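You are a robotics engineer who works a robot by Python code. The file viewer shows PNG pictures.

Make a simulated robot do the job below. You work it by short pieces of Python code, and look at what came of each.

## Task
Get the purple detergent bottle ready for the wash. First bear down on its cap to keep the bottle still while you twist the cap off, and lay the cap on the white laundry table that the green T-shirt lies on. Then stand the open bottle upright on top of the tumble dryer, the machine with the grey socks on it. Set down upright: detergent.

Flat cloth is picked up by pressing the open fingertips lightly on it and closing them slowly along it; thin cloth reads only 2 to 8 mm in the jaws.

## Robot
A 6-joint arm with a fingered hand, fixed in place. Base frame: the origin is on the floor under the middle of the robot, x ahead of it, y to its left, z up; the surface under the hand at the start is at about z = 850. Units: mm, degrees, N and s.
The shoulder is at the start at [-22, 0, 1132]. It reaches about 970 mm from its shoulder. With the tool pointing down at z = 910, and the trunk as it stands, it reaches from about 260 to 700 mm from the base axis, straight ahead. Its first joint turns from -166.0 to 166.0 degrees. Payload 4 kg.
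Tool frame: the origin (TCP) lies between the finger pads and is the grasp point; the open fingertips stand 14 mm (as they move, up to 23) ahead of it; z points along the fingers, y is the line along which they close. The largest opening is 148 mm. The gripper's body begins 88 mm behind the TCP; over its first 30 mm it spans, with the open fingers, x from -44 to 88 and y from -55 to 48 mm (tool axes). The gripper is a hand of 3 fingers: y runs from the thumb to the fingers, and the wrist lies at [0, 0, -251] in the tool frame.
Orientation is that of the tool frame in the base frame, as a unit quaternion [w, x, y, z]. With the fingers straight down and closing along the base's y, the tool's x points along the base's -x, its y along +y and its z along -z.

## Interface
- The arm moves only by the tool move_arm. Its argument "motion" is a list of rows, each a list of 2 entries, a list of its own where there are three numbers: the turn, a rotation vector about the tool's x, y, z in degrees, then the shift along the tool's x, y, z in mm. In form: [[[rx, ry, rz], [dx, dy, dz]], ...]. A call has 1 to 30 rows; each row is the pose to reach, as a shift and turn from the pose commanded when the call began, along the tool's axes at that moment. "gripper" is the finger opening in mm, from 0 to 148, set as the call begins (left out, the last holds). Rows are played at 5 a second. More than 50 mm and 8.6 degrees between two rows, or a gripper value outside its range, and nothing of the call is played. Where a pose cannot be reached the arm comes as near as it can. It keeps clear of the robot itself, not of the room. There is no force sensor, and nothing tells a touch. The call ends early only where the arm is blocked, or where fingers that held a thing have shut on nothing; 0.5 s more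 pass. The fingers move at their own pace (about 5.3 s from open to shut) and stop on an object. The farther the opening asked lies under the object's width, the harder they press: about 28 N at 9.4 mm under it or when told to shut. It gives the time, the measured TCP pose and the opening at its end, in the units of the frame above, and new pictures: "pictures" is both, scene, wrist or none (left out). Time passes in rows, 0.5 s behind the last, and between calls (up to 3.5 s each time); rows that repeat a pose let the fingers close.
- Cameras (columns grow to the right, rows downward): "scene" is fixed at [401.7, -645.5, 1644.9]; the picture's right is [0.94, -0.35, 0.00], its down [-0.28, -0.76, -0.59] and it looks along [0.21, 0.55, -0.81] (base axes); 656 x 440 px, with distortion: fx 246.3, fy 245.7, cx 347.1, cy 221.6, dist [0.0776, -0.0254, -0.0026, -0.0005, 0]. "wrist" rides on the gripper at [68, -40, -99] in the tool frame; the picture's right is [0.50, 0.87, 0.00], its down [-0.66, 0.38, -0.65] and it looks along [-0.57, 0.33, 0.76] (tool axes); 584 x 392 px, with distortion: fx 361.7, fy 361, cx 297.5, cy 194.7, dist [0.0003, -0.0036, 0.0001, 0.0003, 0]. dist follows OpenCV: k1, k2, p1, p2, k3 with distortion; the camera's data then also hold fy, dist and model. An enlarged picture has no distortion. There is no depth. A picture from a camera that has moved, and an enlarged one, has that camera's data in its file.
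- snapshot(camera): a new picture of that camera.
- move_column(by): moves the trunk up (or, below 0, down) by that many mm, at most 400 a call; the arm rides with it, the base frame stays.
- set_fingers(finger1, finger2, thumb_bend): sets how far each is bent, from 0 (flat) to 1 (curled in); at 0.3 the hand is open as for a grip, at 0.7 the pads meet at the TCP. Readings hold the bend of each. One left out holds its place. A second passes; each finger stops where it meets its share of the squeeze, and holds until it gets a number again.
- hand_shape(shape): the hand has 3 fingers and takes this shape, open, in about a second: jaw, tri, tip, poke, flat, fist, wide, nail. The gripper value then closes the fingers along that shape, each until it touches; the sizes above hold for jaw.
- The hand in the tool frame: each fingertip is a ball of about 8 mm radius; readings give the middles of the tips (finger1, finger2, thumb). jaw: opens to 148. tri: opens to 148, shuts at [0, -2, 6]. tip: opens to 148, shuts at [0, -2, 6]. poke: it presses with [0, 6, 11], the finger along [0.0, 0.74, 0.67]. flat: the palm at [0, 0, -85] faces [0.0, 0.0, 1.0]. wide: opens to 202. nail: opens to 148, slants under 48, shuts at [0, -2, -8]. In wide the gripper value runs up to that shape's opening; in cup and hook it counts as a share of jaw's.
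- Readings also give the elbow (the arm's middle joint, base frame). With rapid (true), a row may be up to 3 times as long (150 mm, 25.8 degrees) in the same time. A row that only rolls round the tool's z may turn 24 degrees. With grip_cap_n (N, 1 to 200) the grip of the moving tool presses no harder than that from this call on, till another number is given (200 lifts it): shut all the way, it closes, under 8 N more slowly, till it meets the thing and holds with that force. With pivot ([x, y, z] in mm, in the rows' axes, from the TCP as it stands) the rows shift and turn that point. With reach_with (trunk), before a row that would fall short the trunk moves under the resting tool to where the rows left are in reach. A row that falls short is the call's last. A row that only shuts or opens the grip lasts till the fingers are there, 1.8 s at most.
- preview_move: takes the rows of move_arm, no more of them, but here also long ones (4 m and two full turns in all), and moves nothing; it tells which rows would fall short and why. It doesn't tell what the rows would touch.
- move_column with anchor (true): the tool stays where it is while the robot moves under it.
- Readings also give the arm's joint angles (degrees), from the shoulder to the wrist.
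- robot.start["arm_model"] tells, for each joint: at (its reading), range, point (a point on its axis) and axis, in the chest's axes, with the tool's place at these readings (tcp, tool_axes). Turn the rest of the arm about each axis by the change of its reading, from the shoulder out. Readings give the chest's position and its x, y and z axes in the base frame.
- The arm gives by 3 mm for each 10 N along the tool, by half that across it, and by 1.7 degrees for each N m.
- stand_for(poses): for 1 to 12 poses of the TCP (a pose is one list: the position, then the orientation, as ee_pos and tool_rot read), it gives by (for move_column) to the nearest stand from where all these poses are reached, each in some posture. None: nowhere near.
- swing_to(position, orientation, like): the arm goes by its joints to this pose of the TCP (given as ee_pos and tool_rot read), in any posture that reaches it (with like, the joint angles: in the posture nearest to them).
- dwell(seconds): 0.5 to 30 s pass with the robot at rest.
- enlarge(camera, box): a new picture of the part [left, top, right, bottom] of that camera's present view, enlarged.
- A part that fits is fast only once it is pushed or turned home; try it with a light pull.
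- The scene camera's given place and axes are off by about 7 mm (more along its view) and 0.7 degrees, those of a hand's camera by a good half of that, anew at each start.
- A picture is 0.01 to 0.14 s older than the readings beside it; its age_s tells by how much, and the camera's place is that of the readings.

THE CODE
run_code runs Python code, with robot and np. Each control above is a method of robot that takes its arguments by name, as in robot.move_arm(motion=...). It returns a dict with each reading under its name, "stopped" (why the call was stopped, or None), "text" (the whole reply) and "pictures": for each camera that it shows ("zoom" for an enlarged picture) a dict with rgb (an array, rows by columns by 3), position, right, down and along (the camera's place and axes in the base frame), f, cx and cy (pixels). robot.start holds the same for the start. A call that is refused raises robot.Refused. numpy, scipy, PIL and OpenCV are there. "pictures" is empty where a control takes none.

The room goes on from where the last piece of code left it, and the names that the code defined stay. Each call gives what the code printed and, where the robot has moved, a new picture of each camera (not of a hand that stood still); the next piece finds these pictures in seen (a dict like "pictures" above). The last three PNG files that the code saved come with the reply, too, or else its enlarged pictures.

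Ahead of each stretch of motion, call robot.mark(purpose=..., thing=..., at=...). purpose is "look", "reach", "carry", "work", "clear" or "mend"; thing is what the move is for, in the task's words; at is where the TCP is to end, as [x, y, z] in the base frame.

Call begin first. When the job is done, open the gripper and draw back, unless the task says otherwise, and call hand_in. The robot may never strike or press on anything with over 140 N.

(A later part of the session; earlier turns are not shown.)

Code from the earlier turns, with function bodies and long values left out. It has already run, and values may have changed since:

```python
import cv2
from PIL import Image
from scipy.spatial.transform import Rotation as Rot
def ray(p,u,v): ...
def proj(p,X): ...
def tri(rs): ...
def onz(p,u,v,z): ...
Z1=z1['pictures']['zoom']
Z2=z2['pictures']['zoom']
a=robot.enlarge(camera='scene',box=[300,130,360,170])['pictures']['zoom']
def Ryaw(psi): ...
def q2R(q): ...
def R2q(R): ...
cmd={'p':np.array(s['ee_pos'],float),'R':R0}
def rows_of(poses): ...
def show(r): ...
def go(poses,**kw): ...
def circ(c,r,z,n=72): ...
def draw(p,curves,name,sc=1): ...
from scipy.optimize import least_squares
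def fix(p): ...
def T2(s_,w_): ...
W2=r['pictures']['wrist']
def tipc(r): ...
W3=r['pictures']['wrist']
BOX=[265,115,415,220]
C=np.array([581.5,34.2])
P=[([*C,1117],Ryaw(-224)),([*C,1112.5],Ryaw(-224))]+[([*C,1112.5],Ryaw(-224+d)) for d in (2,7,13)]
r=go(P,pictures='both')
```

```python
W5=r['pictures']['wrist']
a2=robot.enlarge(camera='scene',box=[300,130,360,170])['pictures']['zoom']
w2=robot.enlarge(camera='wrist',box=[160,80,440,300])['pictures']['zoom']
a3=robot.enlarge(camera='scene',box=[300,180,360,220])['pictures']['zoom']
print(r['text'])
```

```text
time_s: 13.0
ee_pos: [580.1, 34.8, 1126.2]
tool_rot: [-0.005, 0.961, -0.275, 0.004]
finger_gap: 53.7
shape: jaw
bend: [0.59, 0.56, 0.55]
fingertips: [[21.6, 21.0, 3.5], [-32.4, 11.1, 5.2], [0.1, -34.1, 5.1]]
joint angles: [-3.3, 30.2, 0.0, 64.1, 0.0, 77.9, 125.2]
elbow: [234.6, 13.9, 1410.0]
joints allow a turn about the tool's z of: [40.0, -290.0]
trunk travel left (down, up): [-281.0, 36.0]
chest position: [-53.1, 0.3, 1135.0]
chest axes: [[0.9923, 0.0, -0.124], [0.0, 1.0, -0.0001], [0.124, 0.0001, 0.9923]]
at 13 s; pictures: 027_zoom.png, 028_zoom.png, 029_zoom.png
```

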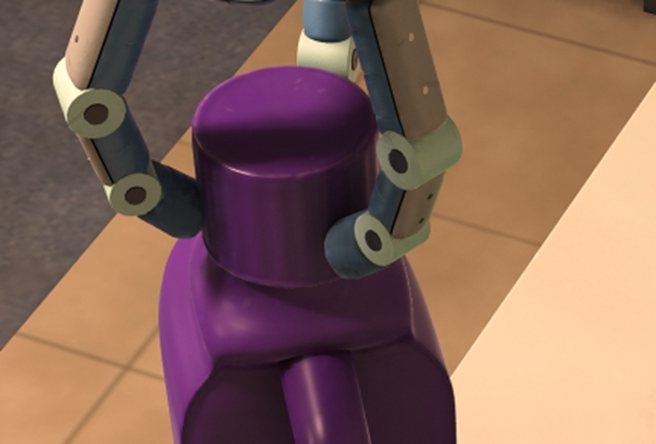

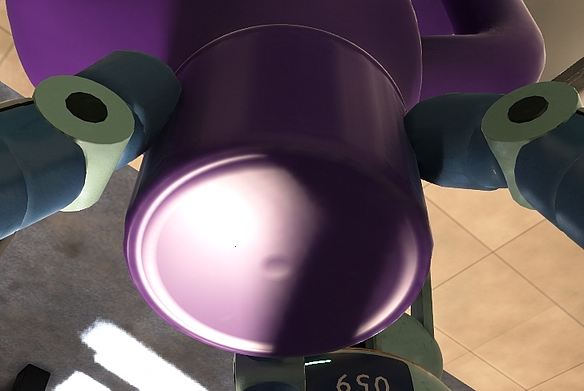

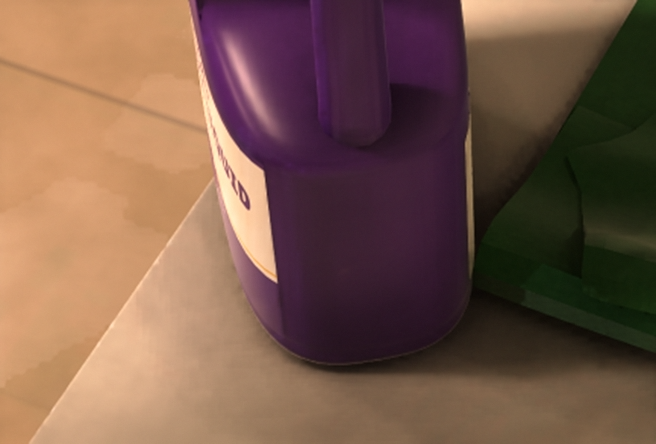

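```python
ct,e=tri([ray(w2,276,266),ray(fix(a2),286,120)]);print(ct,e)
print('wrist only',onz(w2,276,266,1145.5),'scene',onz(fix(a2),286,120,1147.5),'scene before',onz(fix(a),301,122,1147.5))
print('W3',onz(W3,299,219,1145.5),'W2',onz(W2,303,216,1145.5))
big=robot.enlarge(camera='scene',box=[270,130,400,217])['pictures']['zoom']
def rrect(c,ang,L,Wd,rad,z):
    pts=[]
    for k,(sx,sy) in enumerate(((1,1),(-1,1),(-1,-1),(1,-1))):
        for t in np.linspace(0,90,8)+90*k:
            pts.append([sx*(L/2-rad)+rad*np.cos(np.radians(t)),sy*(Wd/2-rad)+rad*np.sin(np.radians(t)),0])
    pts.append(pts[0])
    return Rot.from_euler('z',ang,degrees=True).apply(pts)+[c[0],c[1],z]
c0=onz(fix(a),301,122,1147.5);c1=onz(fix(a2),286,120,1147.5)
draw(fix(Z1),[circ(c0,28,1146),rrect(c0,52,140,80,28,858)],'a.png',2)
draw(fix(big),[circ(c1,28,1146),rrect(c1,84,140,80,28,858)],'b.png',2)
draw(Z2,[circ([581,34.5],28,1146),rrect([581,34.5],52,140,80,28,858)],'c.png',2)
```

```text
[ 580.3   35.9 1148.9] [np.float64(0.350085260970818), np.float64(0.3500852609710434)]
wrist only [ 576.4   36.4 1145.5] scene [ 580.9   37.3 1147.5] scene before [ 584.8   34.8 1147.5]
W3 [ 581.3   34.8 1145.5] W2 [ 582.1   34.7 1145.5]
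at 13 s; pictures: a.png, b.png, c.png
```

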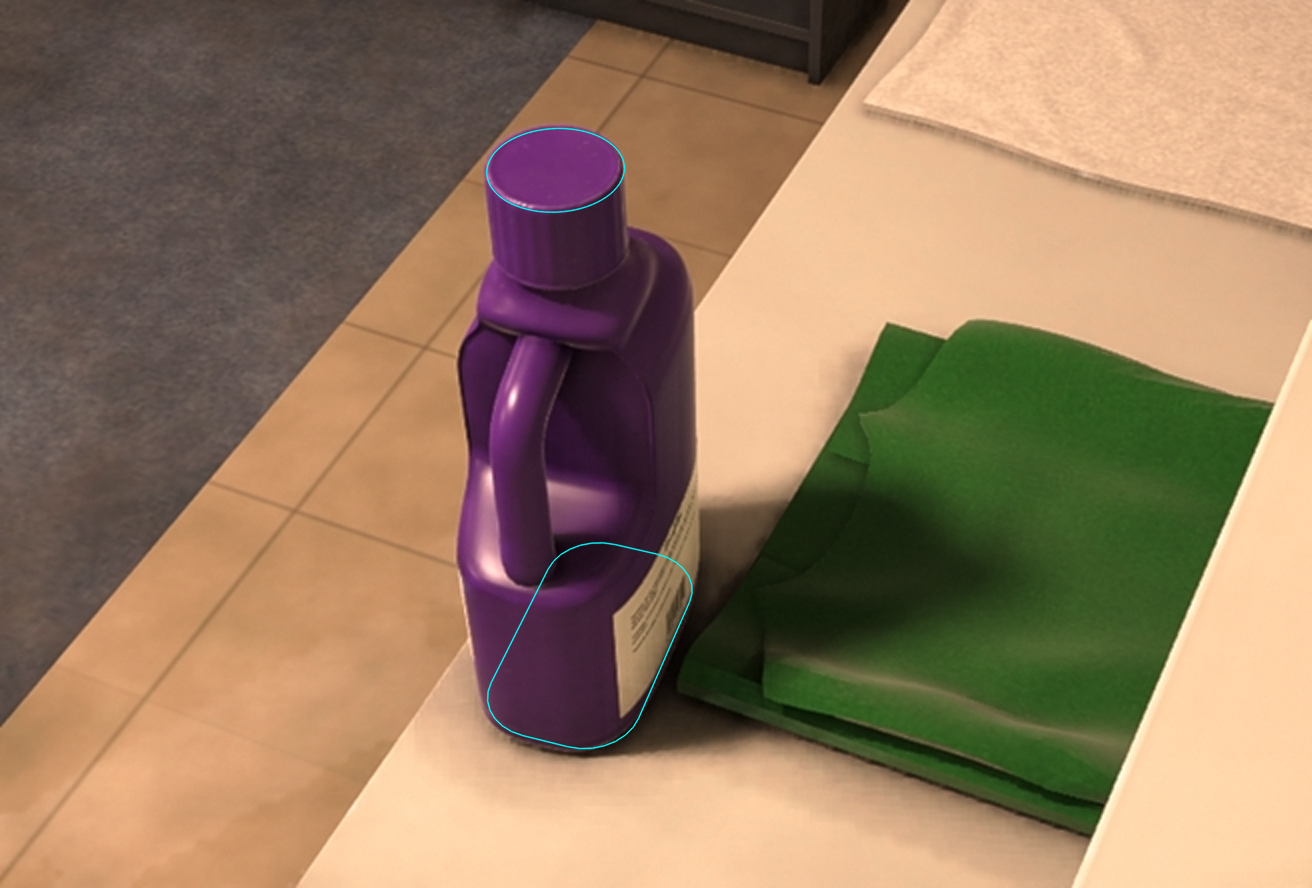

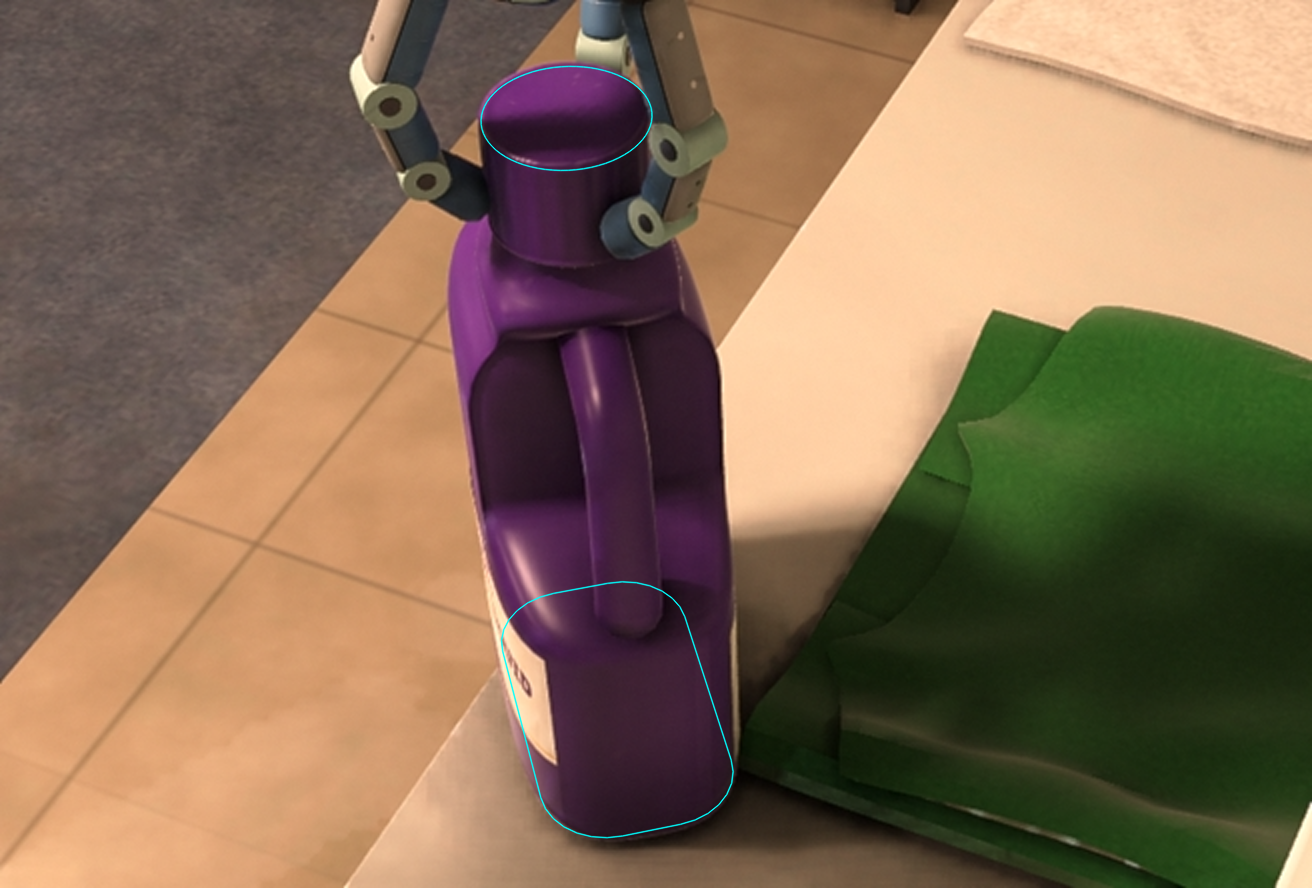

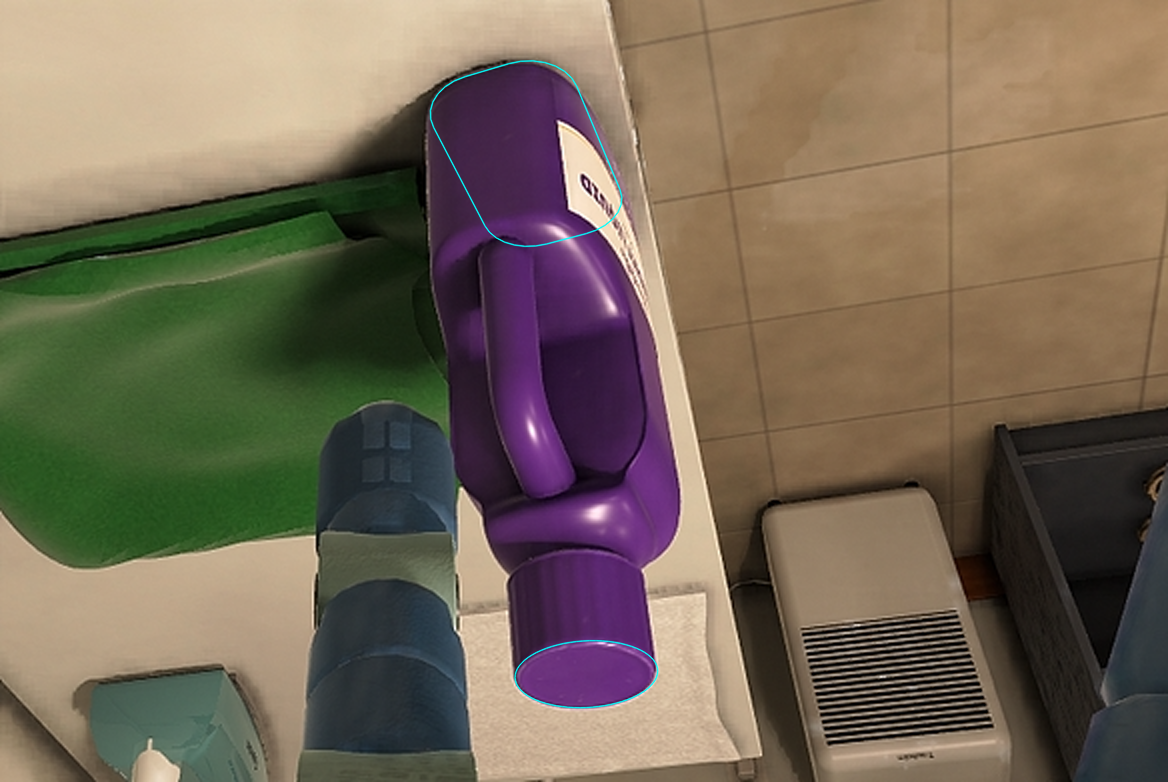

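```python
P=[([*C,1108.5],Ryaw(-211)),([*C,1105.5],Ryaw(-211))]
for d,sh in ((2,.7),(6,1.8),(10,2.3),(15,2.5)):
    P.append(([C[0]+.86*sh,C[1]-.5*sh,1105.5],Ryaw(-211+d)))
r=go(P,pictures='both');print(tipc(r))
big2=robot.enlarge(camera='scene',box=[270,130,400,217])['pictures']['zoom']
a4=robot.enlarge(camera='scene',box=[300,130,360,170])['pictures']['zoom']
```

```text
t 14.6 stopped None pos [583.8, 35.2, 1123.3] cmd [ 583.6   33.  1105.5] roterr [0.86, -0.47, -1.36]
   gap 54.0 bend [0.62, 0.55, 0.55] tips [[14.7, 23.5, 1.9], [-38.9, 6.2, 3.1], [0.1, -34.1, 5.1]] J [-3.1, 30.9, 0.0, 63.4, 0.5, 78.3, 110.3] elbow [237.4, 11.3, 1403.2]
(array([-6.8, -1.7, 33.1]), array([ 577.9,   38.9, 1119.9]))
at 15 s; pictures: scene, wrist, 032_zoom.png, 033_zoom.png
```

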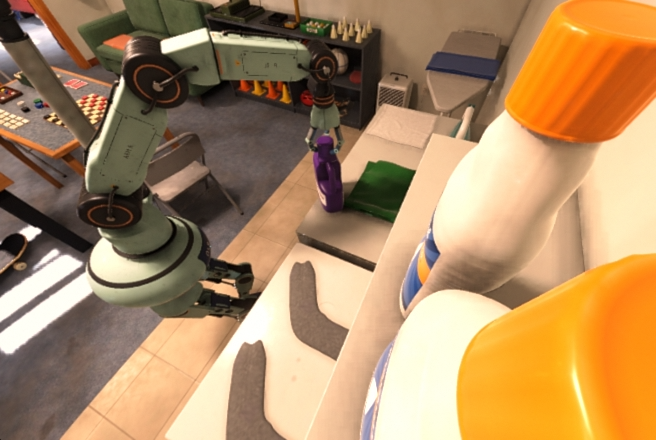

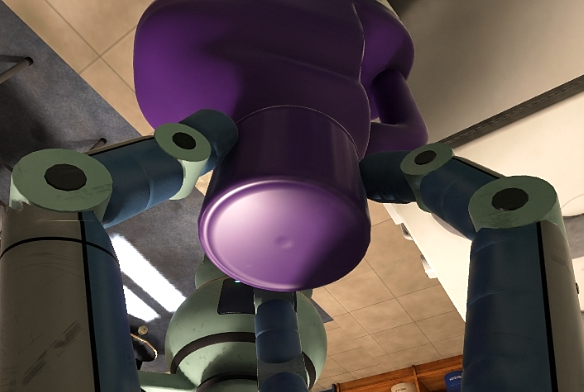

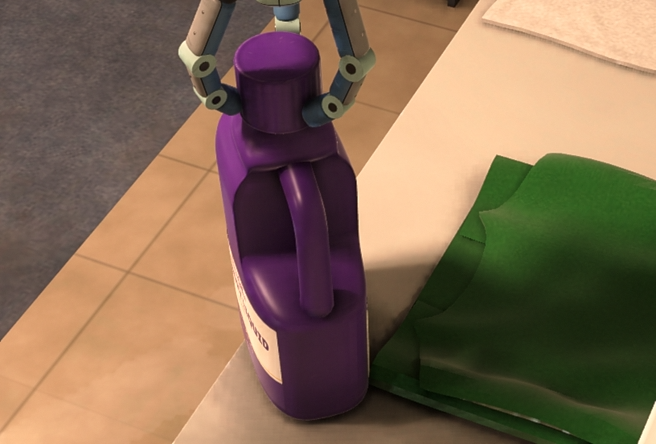

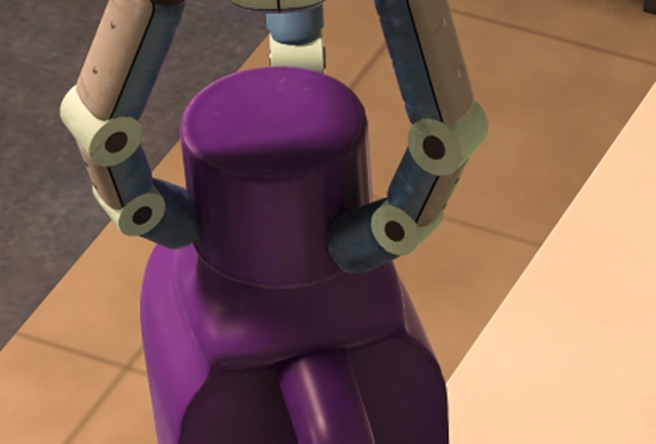

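```python
W6=r['pictures']['wrist']
w3=robot.enlarge(camera='wrist',box=[180,160,390,300])['pictures']['zoom']
def rect(p,c,z,half=32,n=400):
    g=np.linspace(-half,half,n);X,Y=np.meshgrid(c[0]+g,c[1]-g)
    uv=proj(p,np.stack([X.ravel(),Y.ravel(),np.full(X.size,z)],1)).astype(np.float32)
    return cv2.remap(np.ascontiguousarray(p['rgb']),uv[:,0].reshape(n,n),uv[:,1].reshape(n,n),cv2.INTER_CUBIC)
def hp(im):
    g=im.astype(float).mean(2);g=cv2.GaussianBlur(g,(0,0),2)-cv2.GaussianBlur(g,(0,0),10)
    return np.clip(128+g*25,0,255).astype(np.uint8)
ims=[]
for p,uv,z in ((fix(a),(301,122),1147.5),(fix(a2),(286,120),1147.5),(fix(a4),(274,120),1147.5),(W2,(303,216),1145.5),(w2,(276,266),1145.5),(w3,tuple(proj(w3,onz(W6,284,242,1145.5))[0]),1145.5)):
    c_=onz(p,*uv,z);print(c_);ims.append(hp(rect(p,c_,z)))
Image.fromarray(np.vstack([np.hstack(ims[:3]),np.hstack(ims[3:])])).save('a.png')
c2=onz(fix(a4),274,120,1147.5)
draw(fix(big2),[circ(c2,28,1146),rrect(c2,90,140,80,28,858)],'b.png',2)
ims=[rect(p,[580,36],1085,90,420) for p in (W2,W5,W6)]
Image.fromarray(np.clip(np.hstack(ims)*1.8,0,255).astype(np.uint8)).save('c.png')
```

```text
[ 584.8   34.8 1147.5]
[ 580.9   37.3 1147.5]
[ 577.5   38.6 1147.5]
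[ 582.1   34.7 1145.5]
[ 576.4   36.4 1145.5]
[ 574.5   35.4 1145.5]
at 15 s; pictures: a.png, b.png, c.png
```

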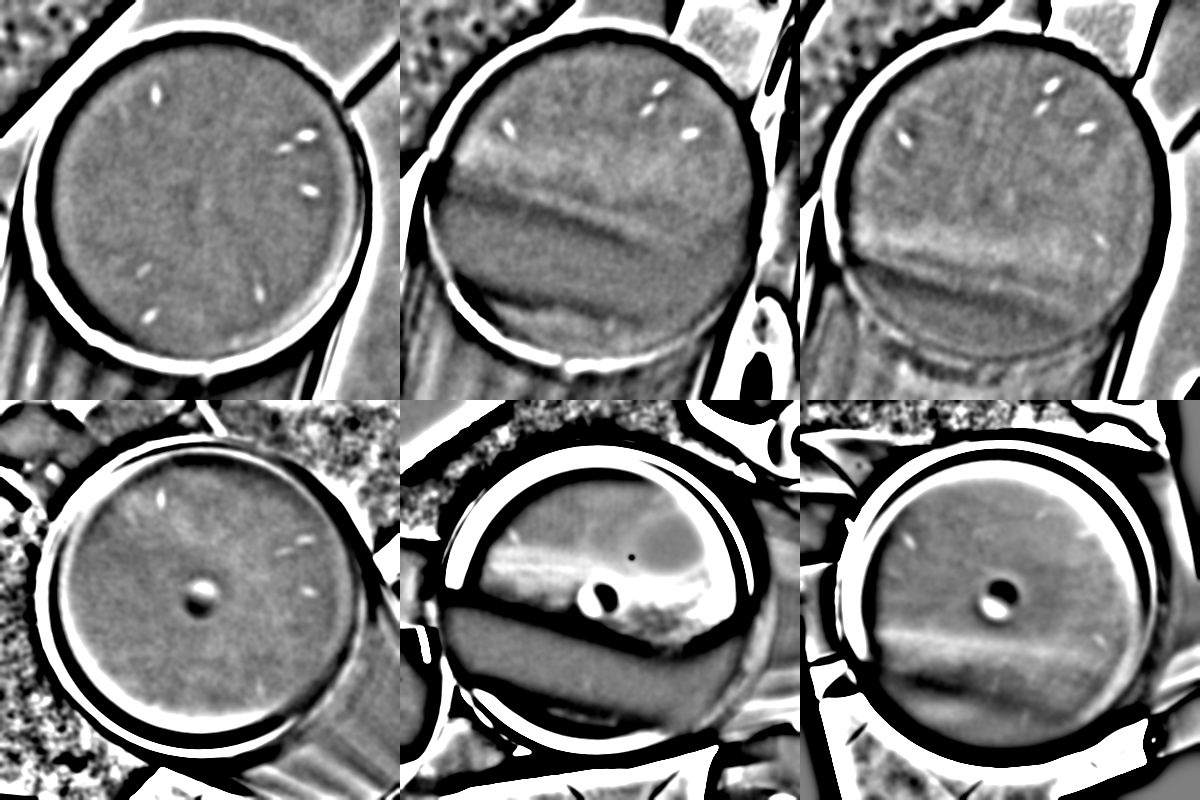

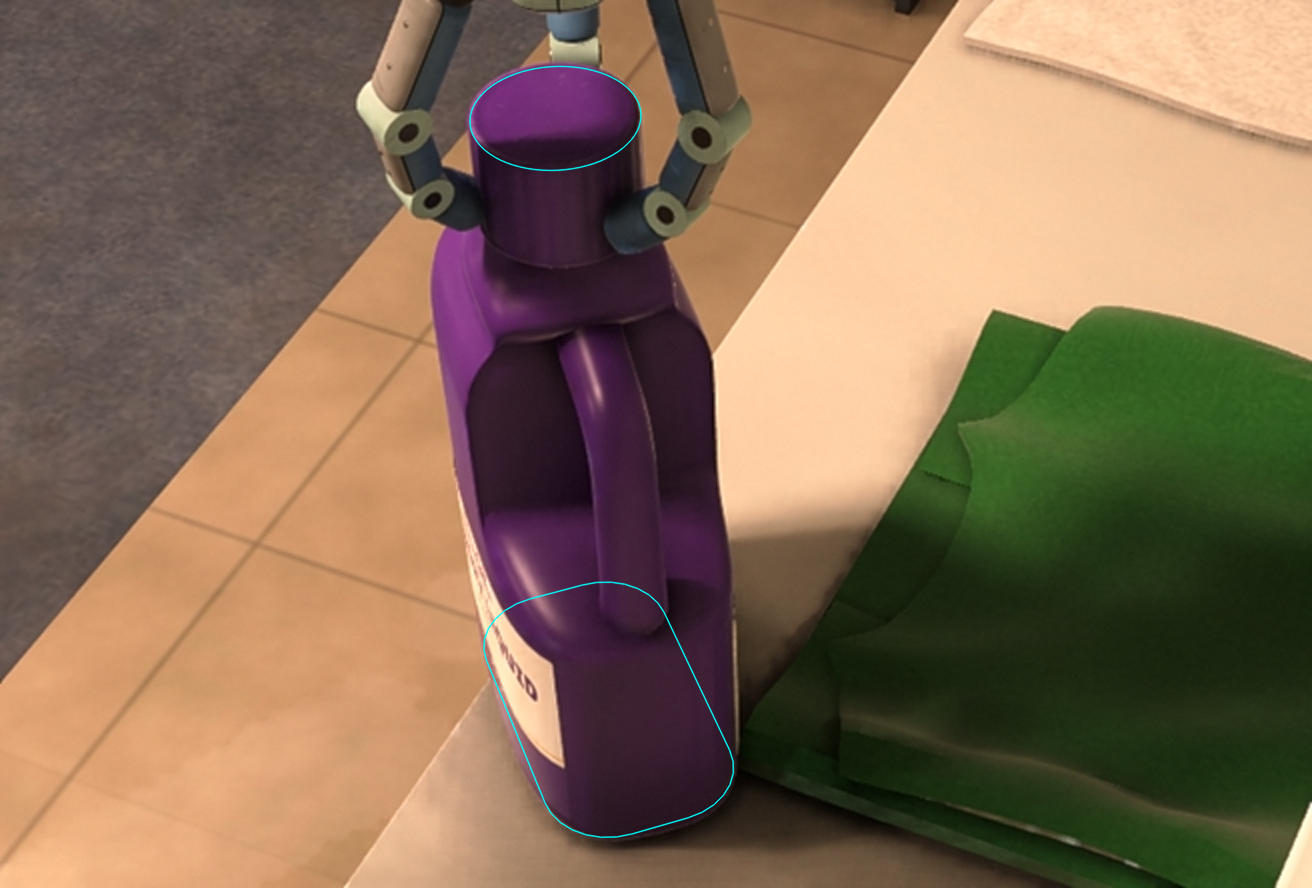

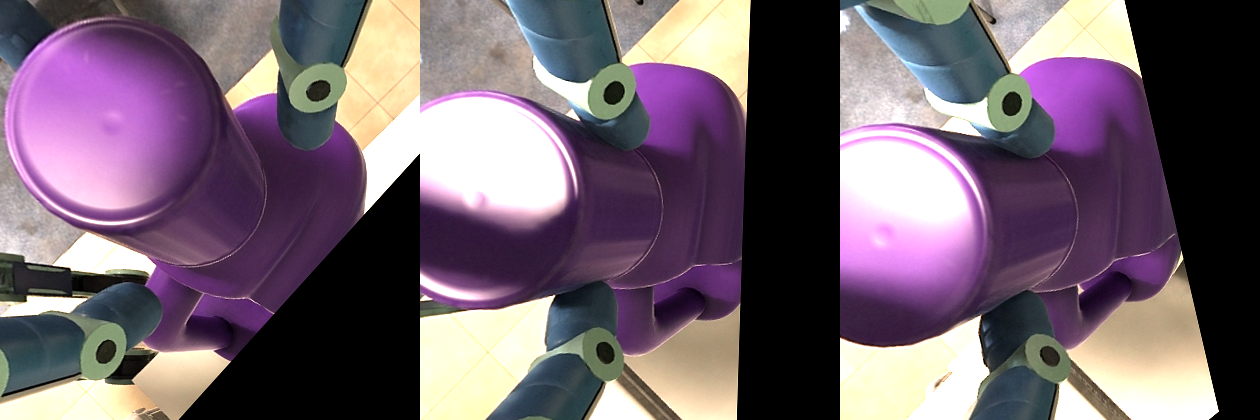

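```python
p0=cmd['p'].copy();p1=np.array([590.2,34.3,1103.5])
P=[(p0+(p1-p0)*t,Ryaw(-196+d)) for t,d in ((.25,1),(.5,4),(.75,8),(1,12))]
r=go(P,pictures='both');print(tipc(r))
def look():
    global bigN,aN
    bigN=robot.enlarge(camera='scene',box=[270,130,400,217])['pictures']['zoom']
    aN=robot.enlarge(camera='scene',box=[300,130,360,170])['pictures']['zoom']
look()
```

```text
t 15.9 stopped None pos [586.5, 35.0, 1121.3] cmd [ 590.2   34.3 1103.5] roterr [1.04, 0.19, -1.27]
   gap 53.1 bend [0.65, 0.55, 0.55] tips [[8.1, 26.2, 0.1], [-41.9, -0.2, 2.0], [-0.1, -33.3, 5.5]] J [-3.1, 32.2, 0.0, 61.4, 0.7, 79.4, 98.1] elbow [242.1, 10.8, 1397.3]
(array([-9.1, -1.7, 32.8]), array([ 577.6,   37.6, 1118.8]))
at 16 s; pictures: scene, wrist, 037_zoom.png, 038_zoom.png
```

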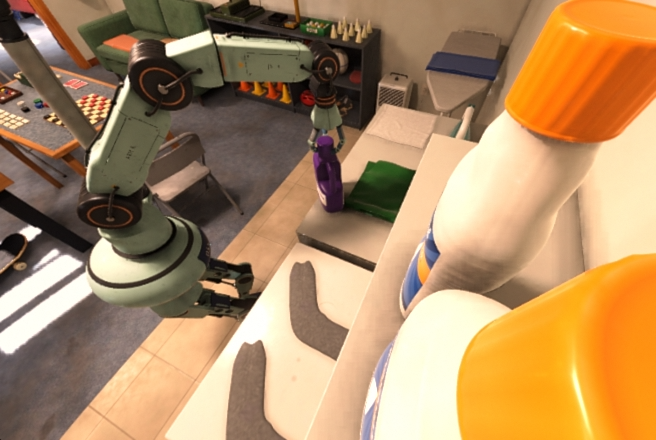

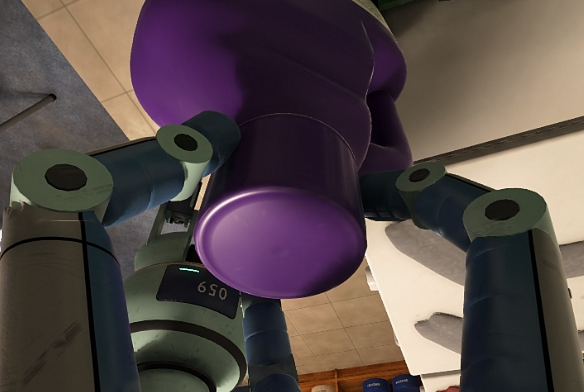

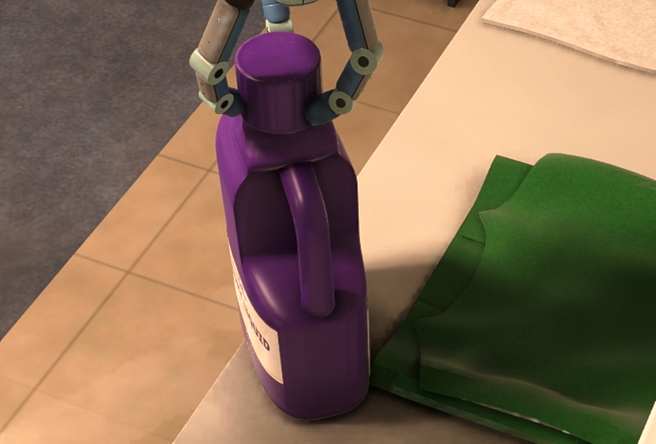

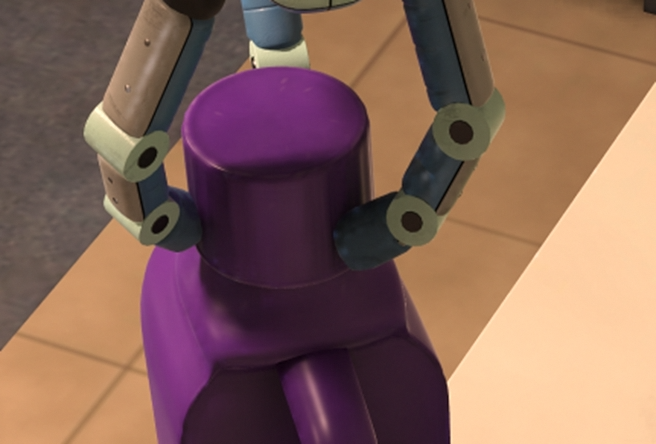

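```python
robot.mark(purpose='mend',thing='purple detergent bottle',at=[582.5,33.5,1125])
P=[([588,34.8,1106],Ryaw(-189)),([584.5,35.8,1111],Ryaw(-197)),([581.5,36.6,1116],Ryaw(-205)),([579,37,1121],Ryaw(-213)),
   ([578.5,36.8,1125],Ryaw(-221)),([579.5,36,1126],Ryaw(-229)),([580.5,35,1126],Ryaw(-237)),([581.5,34,1126],Ryaw(-245)),([582,33.5,1126],Ryaw(-251.5))]
r=go(P,pictures='both');print(tipc(r))
look()
```

```text
t 18.0 stopped None pos [581.4, 32.3, 1126.2] cmd [ 582.    33.5 1126. ] roterr [0.23, 0.12, 0.46]
   gap 52.1 bend [0.6, 0.56, 0.55] tips [[18.7, 24.1, 3.2], [-35.6, 7.7, 5.3], [0.3, -34.0, 6.2]] J [-3.3, 30.4, 0.0, 63.6, -0.1, 79.0, 164.4] elbow [234.3, 13.0, 1401.9]
(array([-3.4, -0.9, 33.3]), array([ 581.1,   35.8, 1121.3]))
at 18 s; pictures: scene, wrist, 041_zoom.png, 042_zoom.png
```

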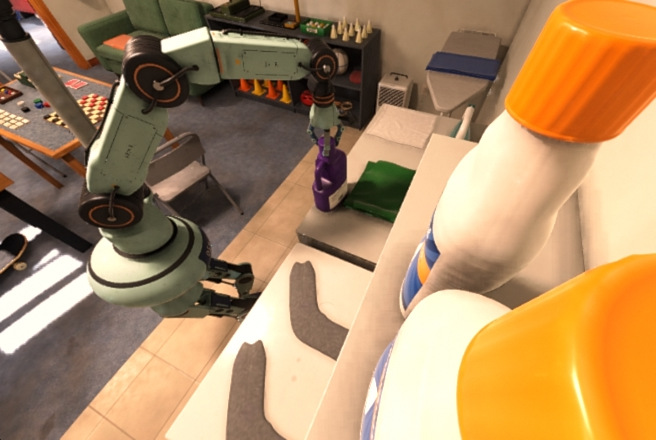

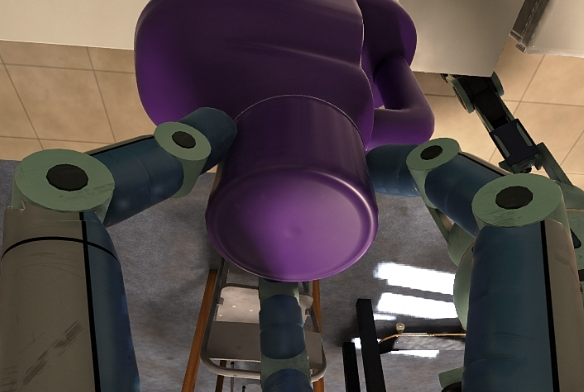

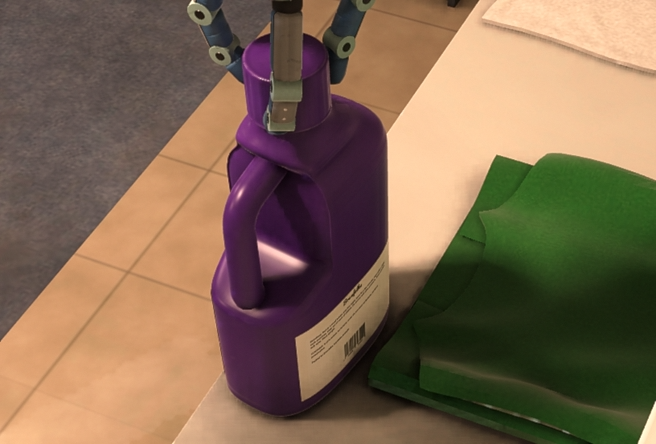

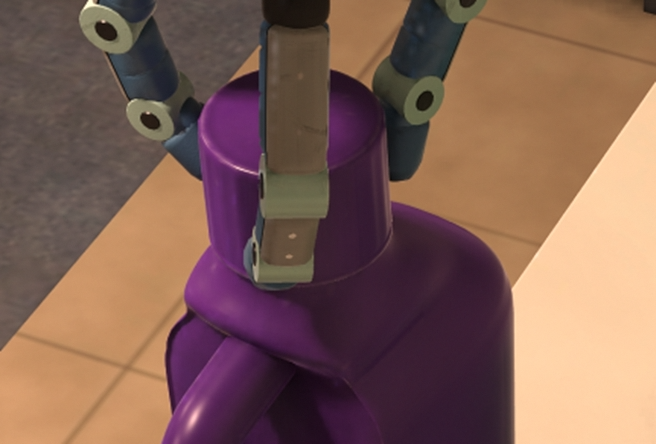

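```python
robot.mark(purpose='reach',thing='cap of the purple detergent bottle',at=[581,35,1062])
r=robot.hand_shape(shape='wide');show(r)
W7=robot.snapshot(camera='wrist')['pictures']['wrist']
look()
sc=robot.enlarge(camera='scene',box=[280,100,380,170])['pictures']['zoom']
```

```text
t 18.9 stopped None pos [580.7, 33.5, 1127.9] cmd [ 582.    33.5 1126. ] roterr [0.19, -0.13, 0.3]
   gap 160.8 bend [0.11, 0.11, 0.34] tips [[89.0, 51.8, -7.4], [-89.9, 50.7, -7.0], [-0.3, -101.4, -7.6]] J [-3.3, 30.3, 0.0, 63.6, -0.2, 78.9, 164.5] elbow [237.8, 16.2, 1407.3]
at 19 s; pictures: scene, wrist, 046_zoom.png, 047_zoom.png, 048_zoom.png
```

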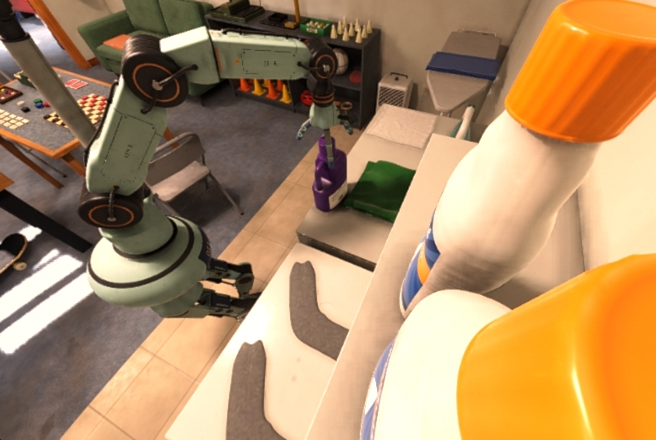

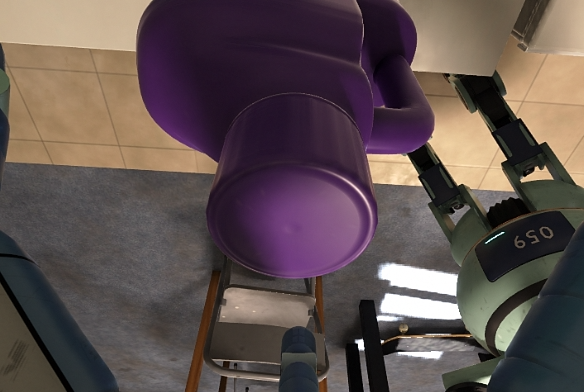

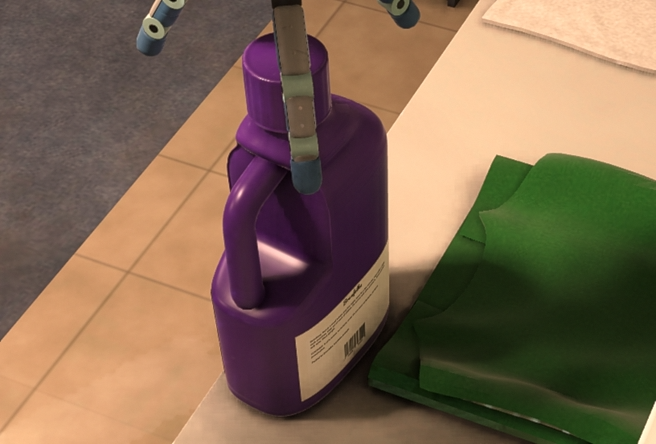

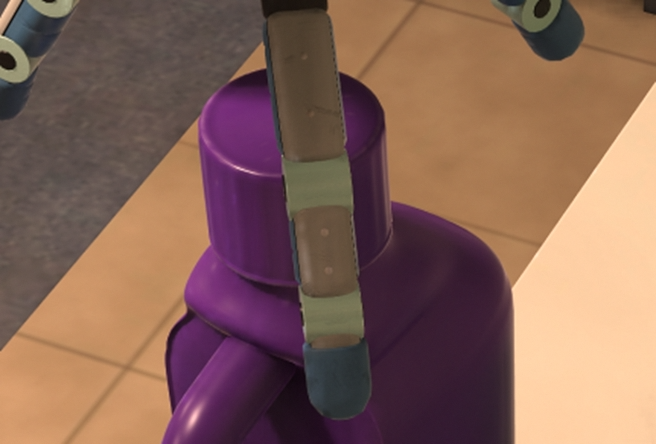

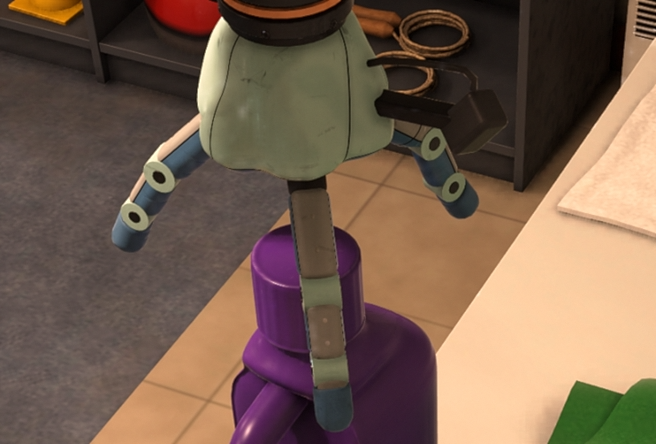

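```python
print(onz(W7,292,229,1145.5),'ref',onz(W2,303,216,1145.5))
print(onz(fix(aN),292,121,1147.5),'ref',onz(fix(a),301,122,1147.5))
pts=np.array([onz(W7,u,v,1143.5) for u,v in[(205.5,215),(218,250),(250,271),(292,278),(335,271),(366,248),(379,218)]])
f=least_squares(lambda x:np.hypot(pts[:,0]-x[0],pts[:,1]-x[1])-x[2],[585,35,28]);print(f.x)
c2=onz(fix(aN),292,121,1147.5)
draw(fix(bigN),[circ(c2,28,1146),rrect(c2,38,140,80,28,858)],'b.png',2)
print(robot.preview_move(motion=rows_of([([580,36,1061],Ryaw(-251.5)),([580,36,1030],Ryaw(-251.5)),([580,36,1030],Ryaw(-150))]))['text'])
```

```text
[ 577.6   38.3 1145.5] ref [ 582.1   34.7 1145.5]
[ 582.4   36.2 1147.5] ref [ 584.8   34.8 1147.5]
[577.   39.2  28. ]
every row is in reach
fingertips at the last pose, as now bent (base frame): [[691.0, 36.0, 1041.0], [525.0, -59.0, 1041.0], [525.0, 131.0, 1043.0]]
at 19 s; pictures: scene, wrist, b.png
```

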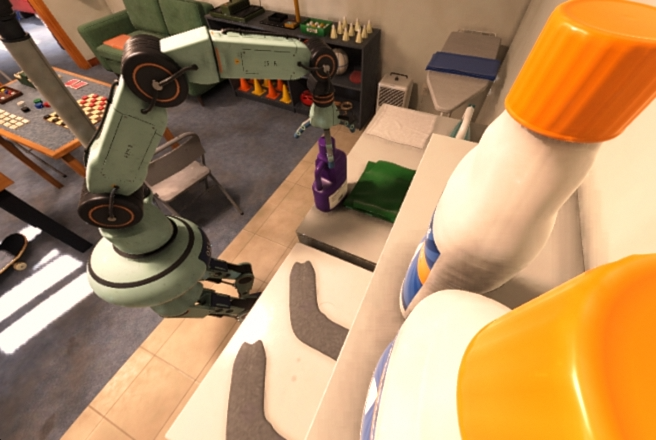

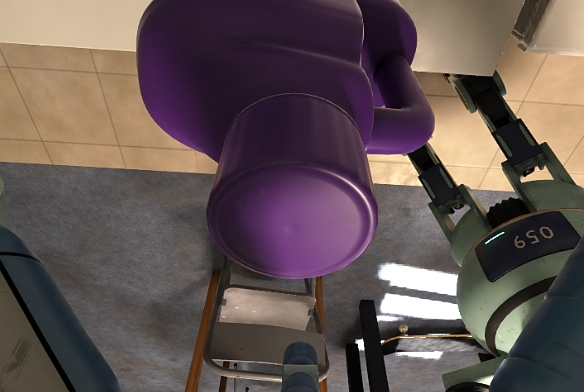

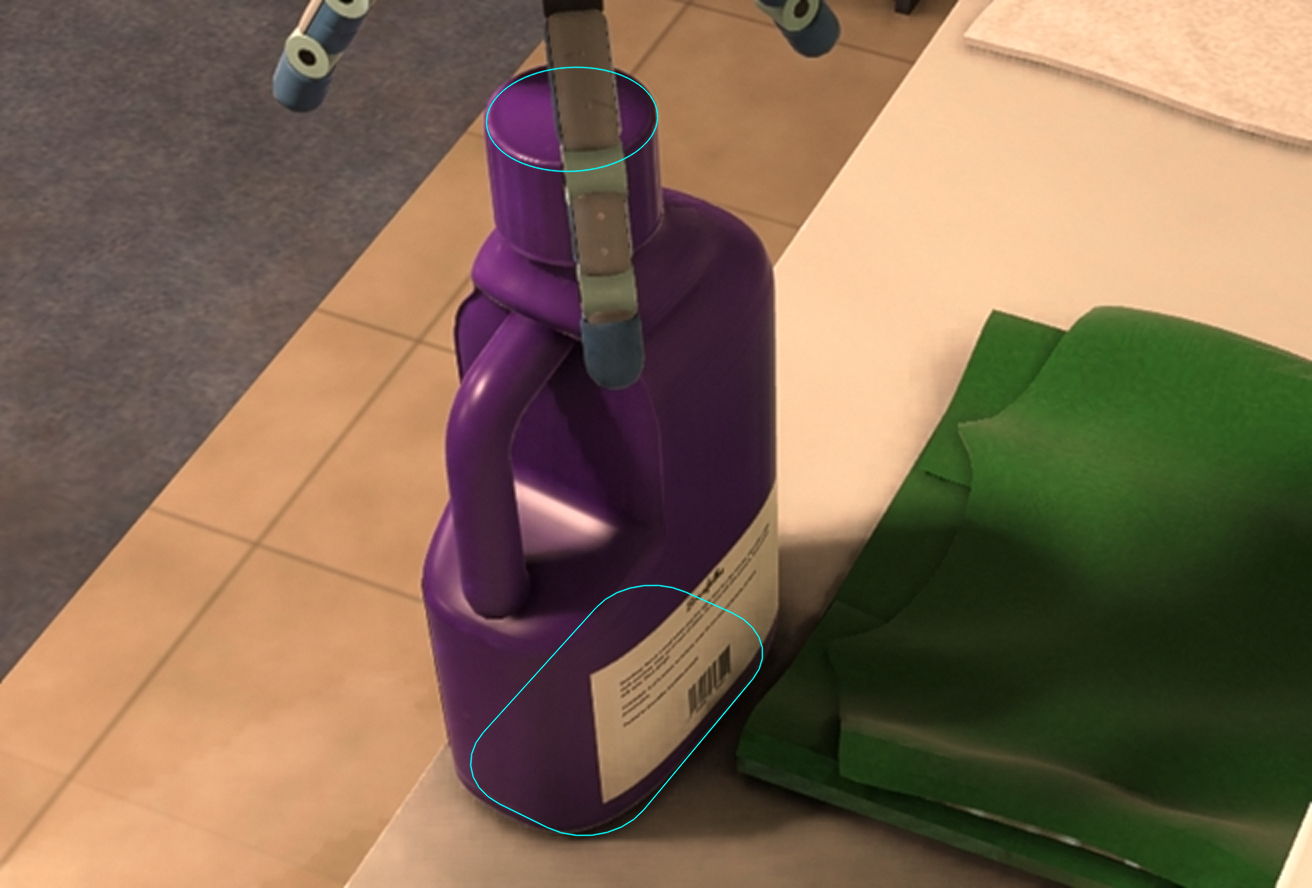

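```python
robot.mark(purpose='reach',thing='cap of the purple detergent bottle',at=[580,36,1061])
C=np.array([580,36.])
P=[([581,35,1112],Ryaw(-251.5))]+[([*C,z],Ryaw(-251.5)) for z in (1092,1076,1067,1062,1058,1055)]
r=go(P,pictures='both')
sc=robot.enlarge(camera='scene',box=[265,110,415,220])['pictures']['zoom']
```

```text
t 21.2 stopped None pos [580.9, 36.0, 1056.7] cmd [ 580.   36. 1055.] roterr [0.0, 0.0, -0.11]
   gap 199.2 bend [0.04, 0.05, 0.0] tips [[96.0, 55.2, -12.2], [-95.8, 55.0, -11.5], [-0.3, -108.0, -13.1]] J [-3.6, 32.3, 0.0, 71.7, -0.5, 68.8, 165.3] elbow [244.7, 15.2, 1396.4]
at 21 s; pictures: scene, wrist, 053_zoom.png
```

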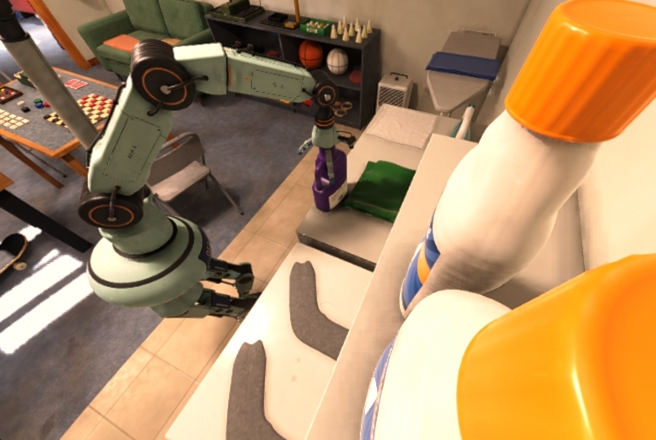

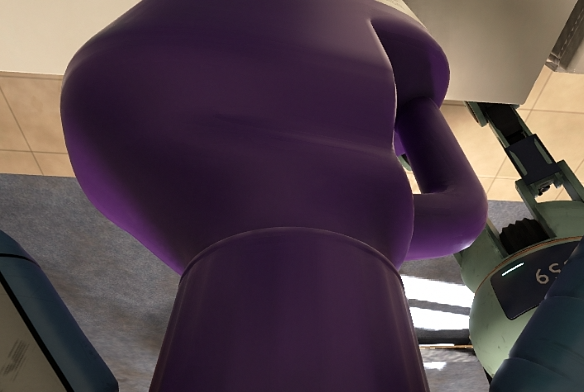

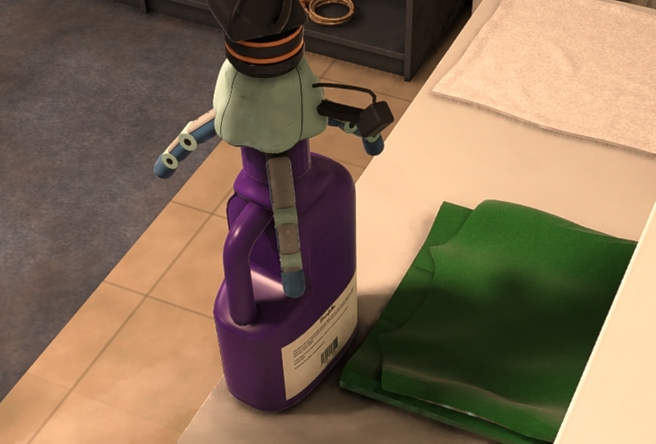

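```python
W8=r['pictures']['wrist']
robot.mark(purpose='work',thing='cap of the purple detergent bottle',at=[580,36,1056])
P=[([*C,z],Ryaw(-251.5)) for z in (1050,1045,1040)]
r=go(P,pictures='both');W9=r['pictures']['wrist']
draw(W9,[circ([580,36.5],28.5,1106),circ([580,36.5],28.2,1125)],'a.png',2)
sc=robot.enlarge(camera='scene',box=[265,110,415,220])['pictures']['zoom']
```

```text
t 22.2 stopped None pos [580.3, 37.0, 1055.1] cmd [ 580.   36. 1040.] roterr [0.12, -0.23, 0.05]
   gap 199.2 bend [0.04, 0.05, 0.0] tips [[96.0, 55.2, -12.2], [-95.8, 55.0, -11.5], [-0.3, -108.0, -13.1]] J [-3.6, 32.5, 0.0, 71.7, -0.4, 68.4, 165.1] elbow [248.4, 12.2, 1396.5]
at 22 s; pictures: scene, wrist, a.png
```

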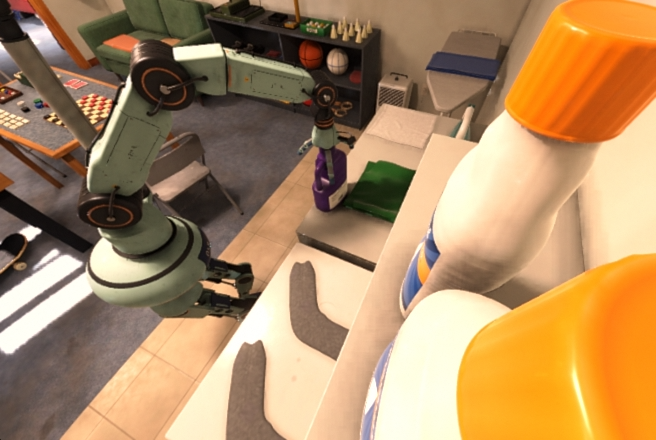

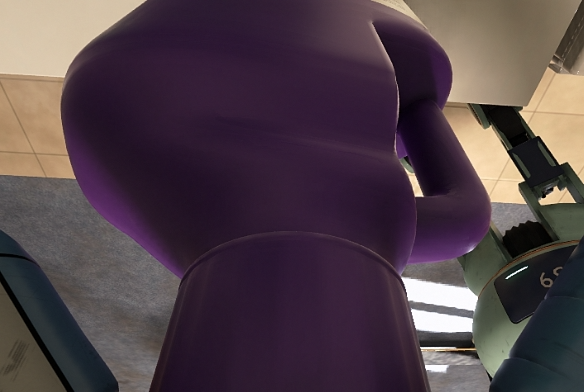

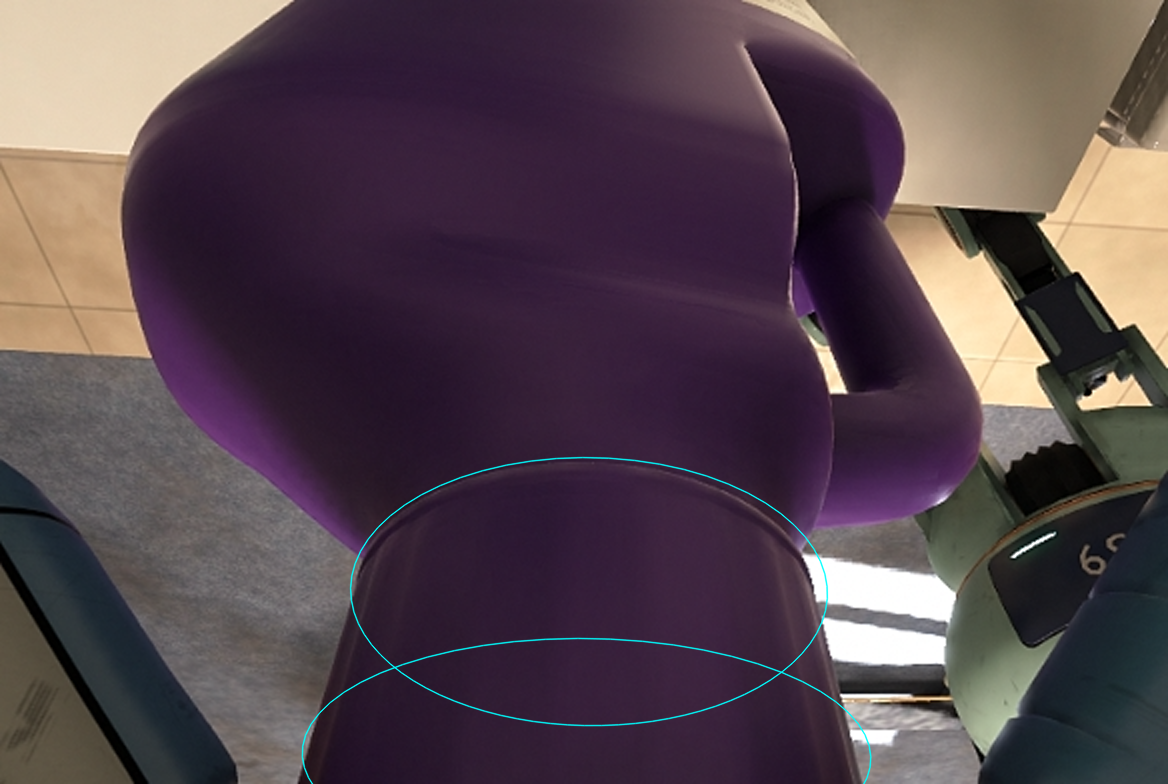

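```python
P=[([*C,z],Ryaw(-251.5)) for z in (1034,1029.5)]+[([*C,1029.5],Ryaw(-251.5+d)) for d in (2,7,13,20)]
r=go(P,pictures='both');W10=r['pictures']['wrist']
sc=robot.enlarge(camera='scene',box=[265,110,415,220])['pictures']['zoom']
```

```text
t 23.8 stopped None pos [579.8, 35.6, 1056.3] cmd [ 580.    36.  1029.5] roterr [0.05, -0.15, -0.81]
   gap 199.2 bend [0.04, 0.05, 0.0] tips [[96.0, 55.2, -12.2], [-95.8, 55.0, -11.5], [-0.3, -108.0, -13.1]] J [-3.5, 32.9, 0.0, 71.1, -0.5, 68.7, 146.0] elbow [246.3, 14.7, 1396.9]
at 24 s; pictures: scene, wrist, 059_zoom.png
```

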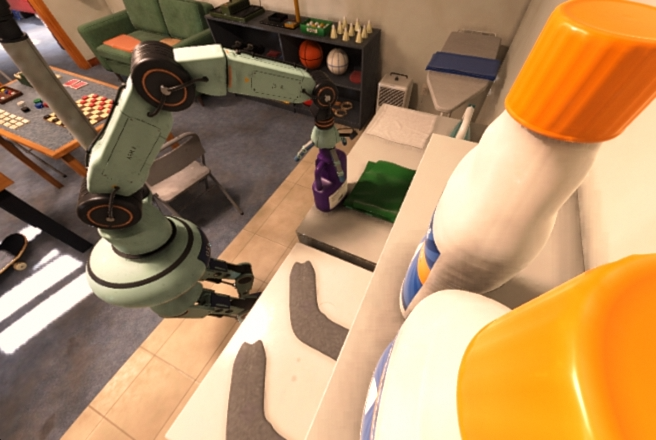

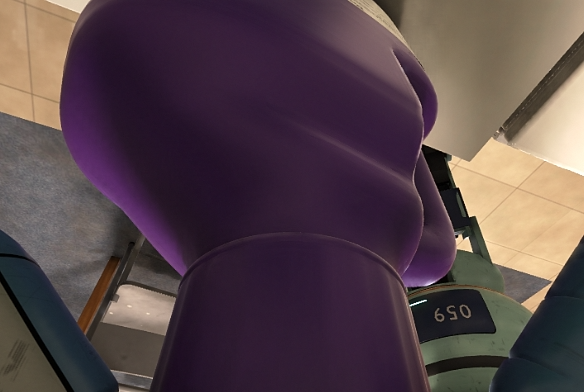

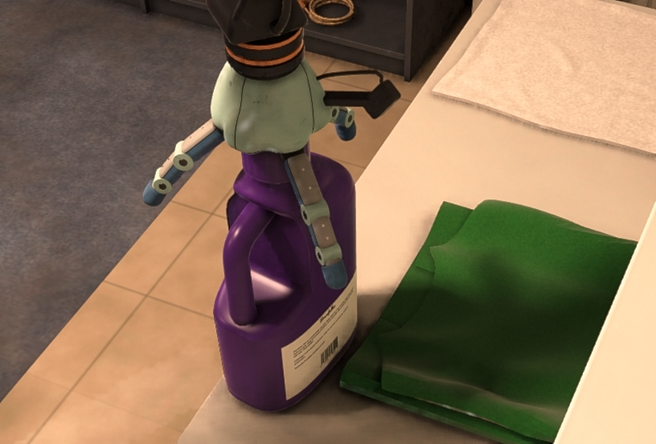

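```python
def hp2(im,s1=1.2,s2=6,g_=30):
    g=im.astype(float).mean(2);g=cv2.GaussianBlur(g,(0,0),s1)-cv2.GaussianBlur(g,(0,0),s2)
    return np.clip(128+g*g_,0,255).astype(np.uint8)
ims=[cv2.resize(hp2(p['rgb'])[215:392,140:440],None,fx=3,fy=3,interpolation=cv2.INTER_CUBIC) for p in (W9,W10)]
Image.fromarray(np.vstack(ims)).save('a.png')
ims=[cv2.resize(np.clip(p['rgb'][215:392,140:440]*3.0,0,255).astype(np.uint8),None,fx=3,fy=3,interpolation=cv2.INTER_CUBIC) for p in (W9,W10)]
Image.fromarray(np.vstack(ims)).save('b.png')
```

```text
at 24 s; pictures: a.png, b.png
```

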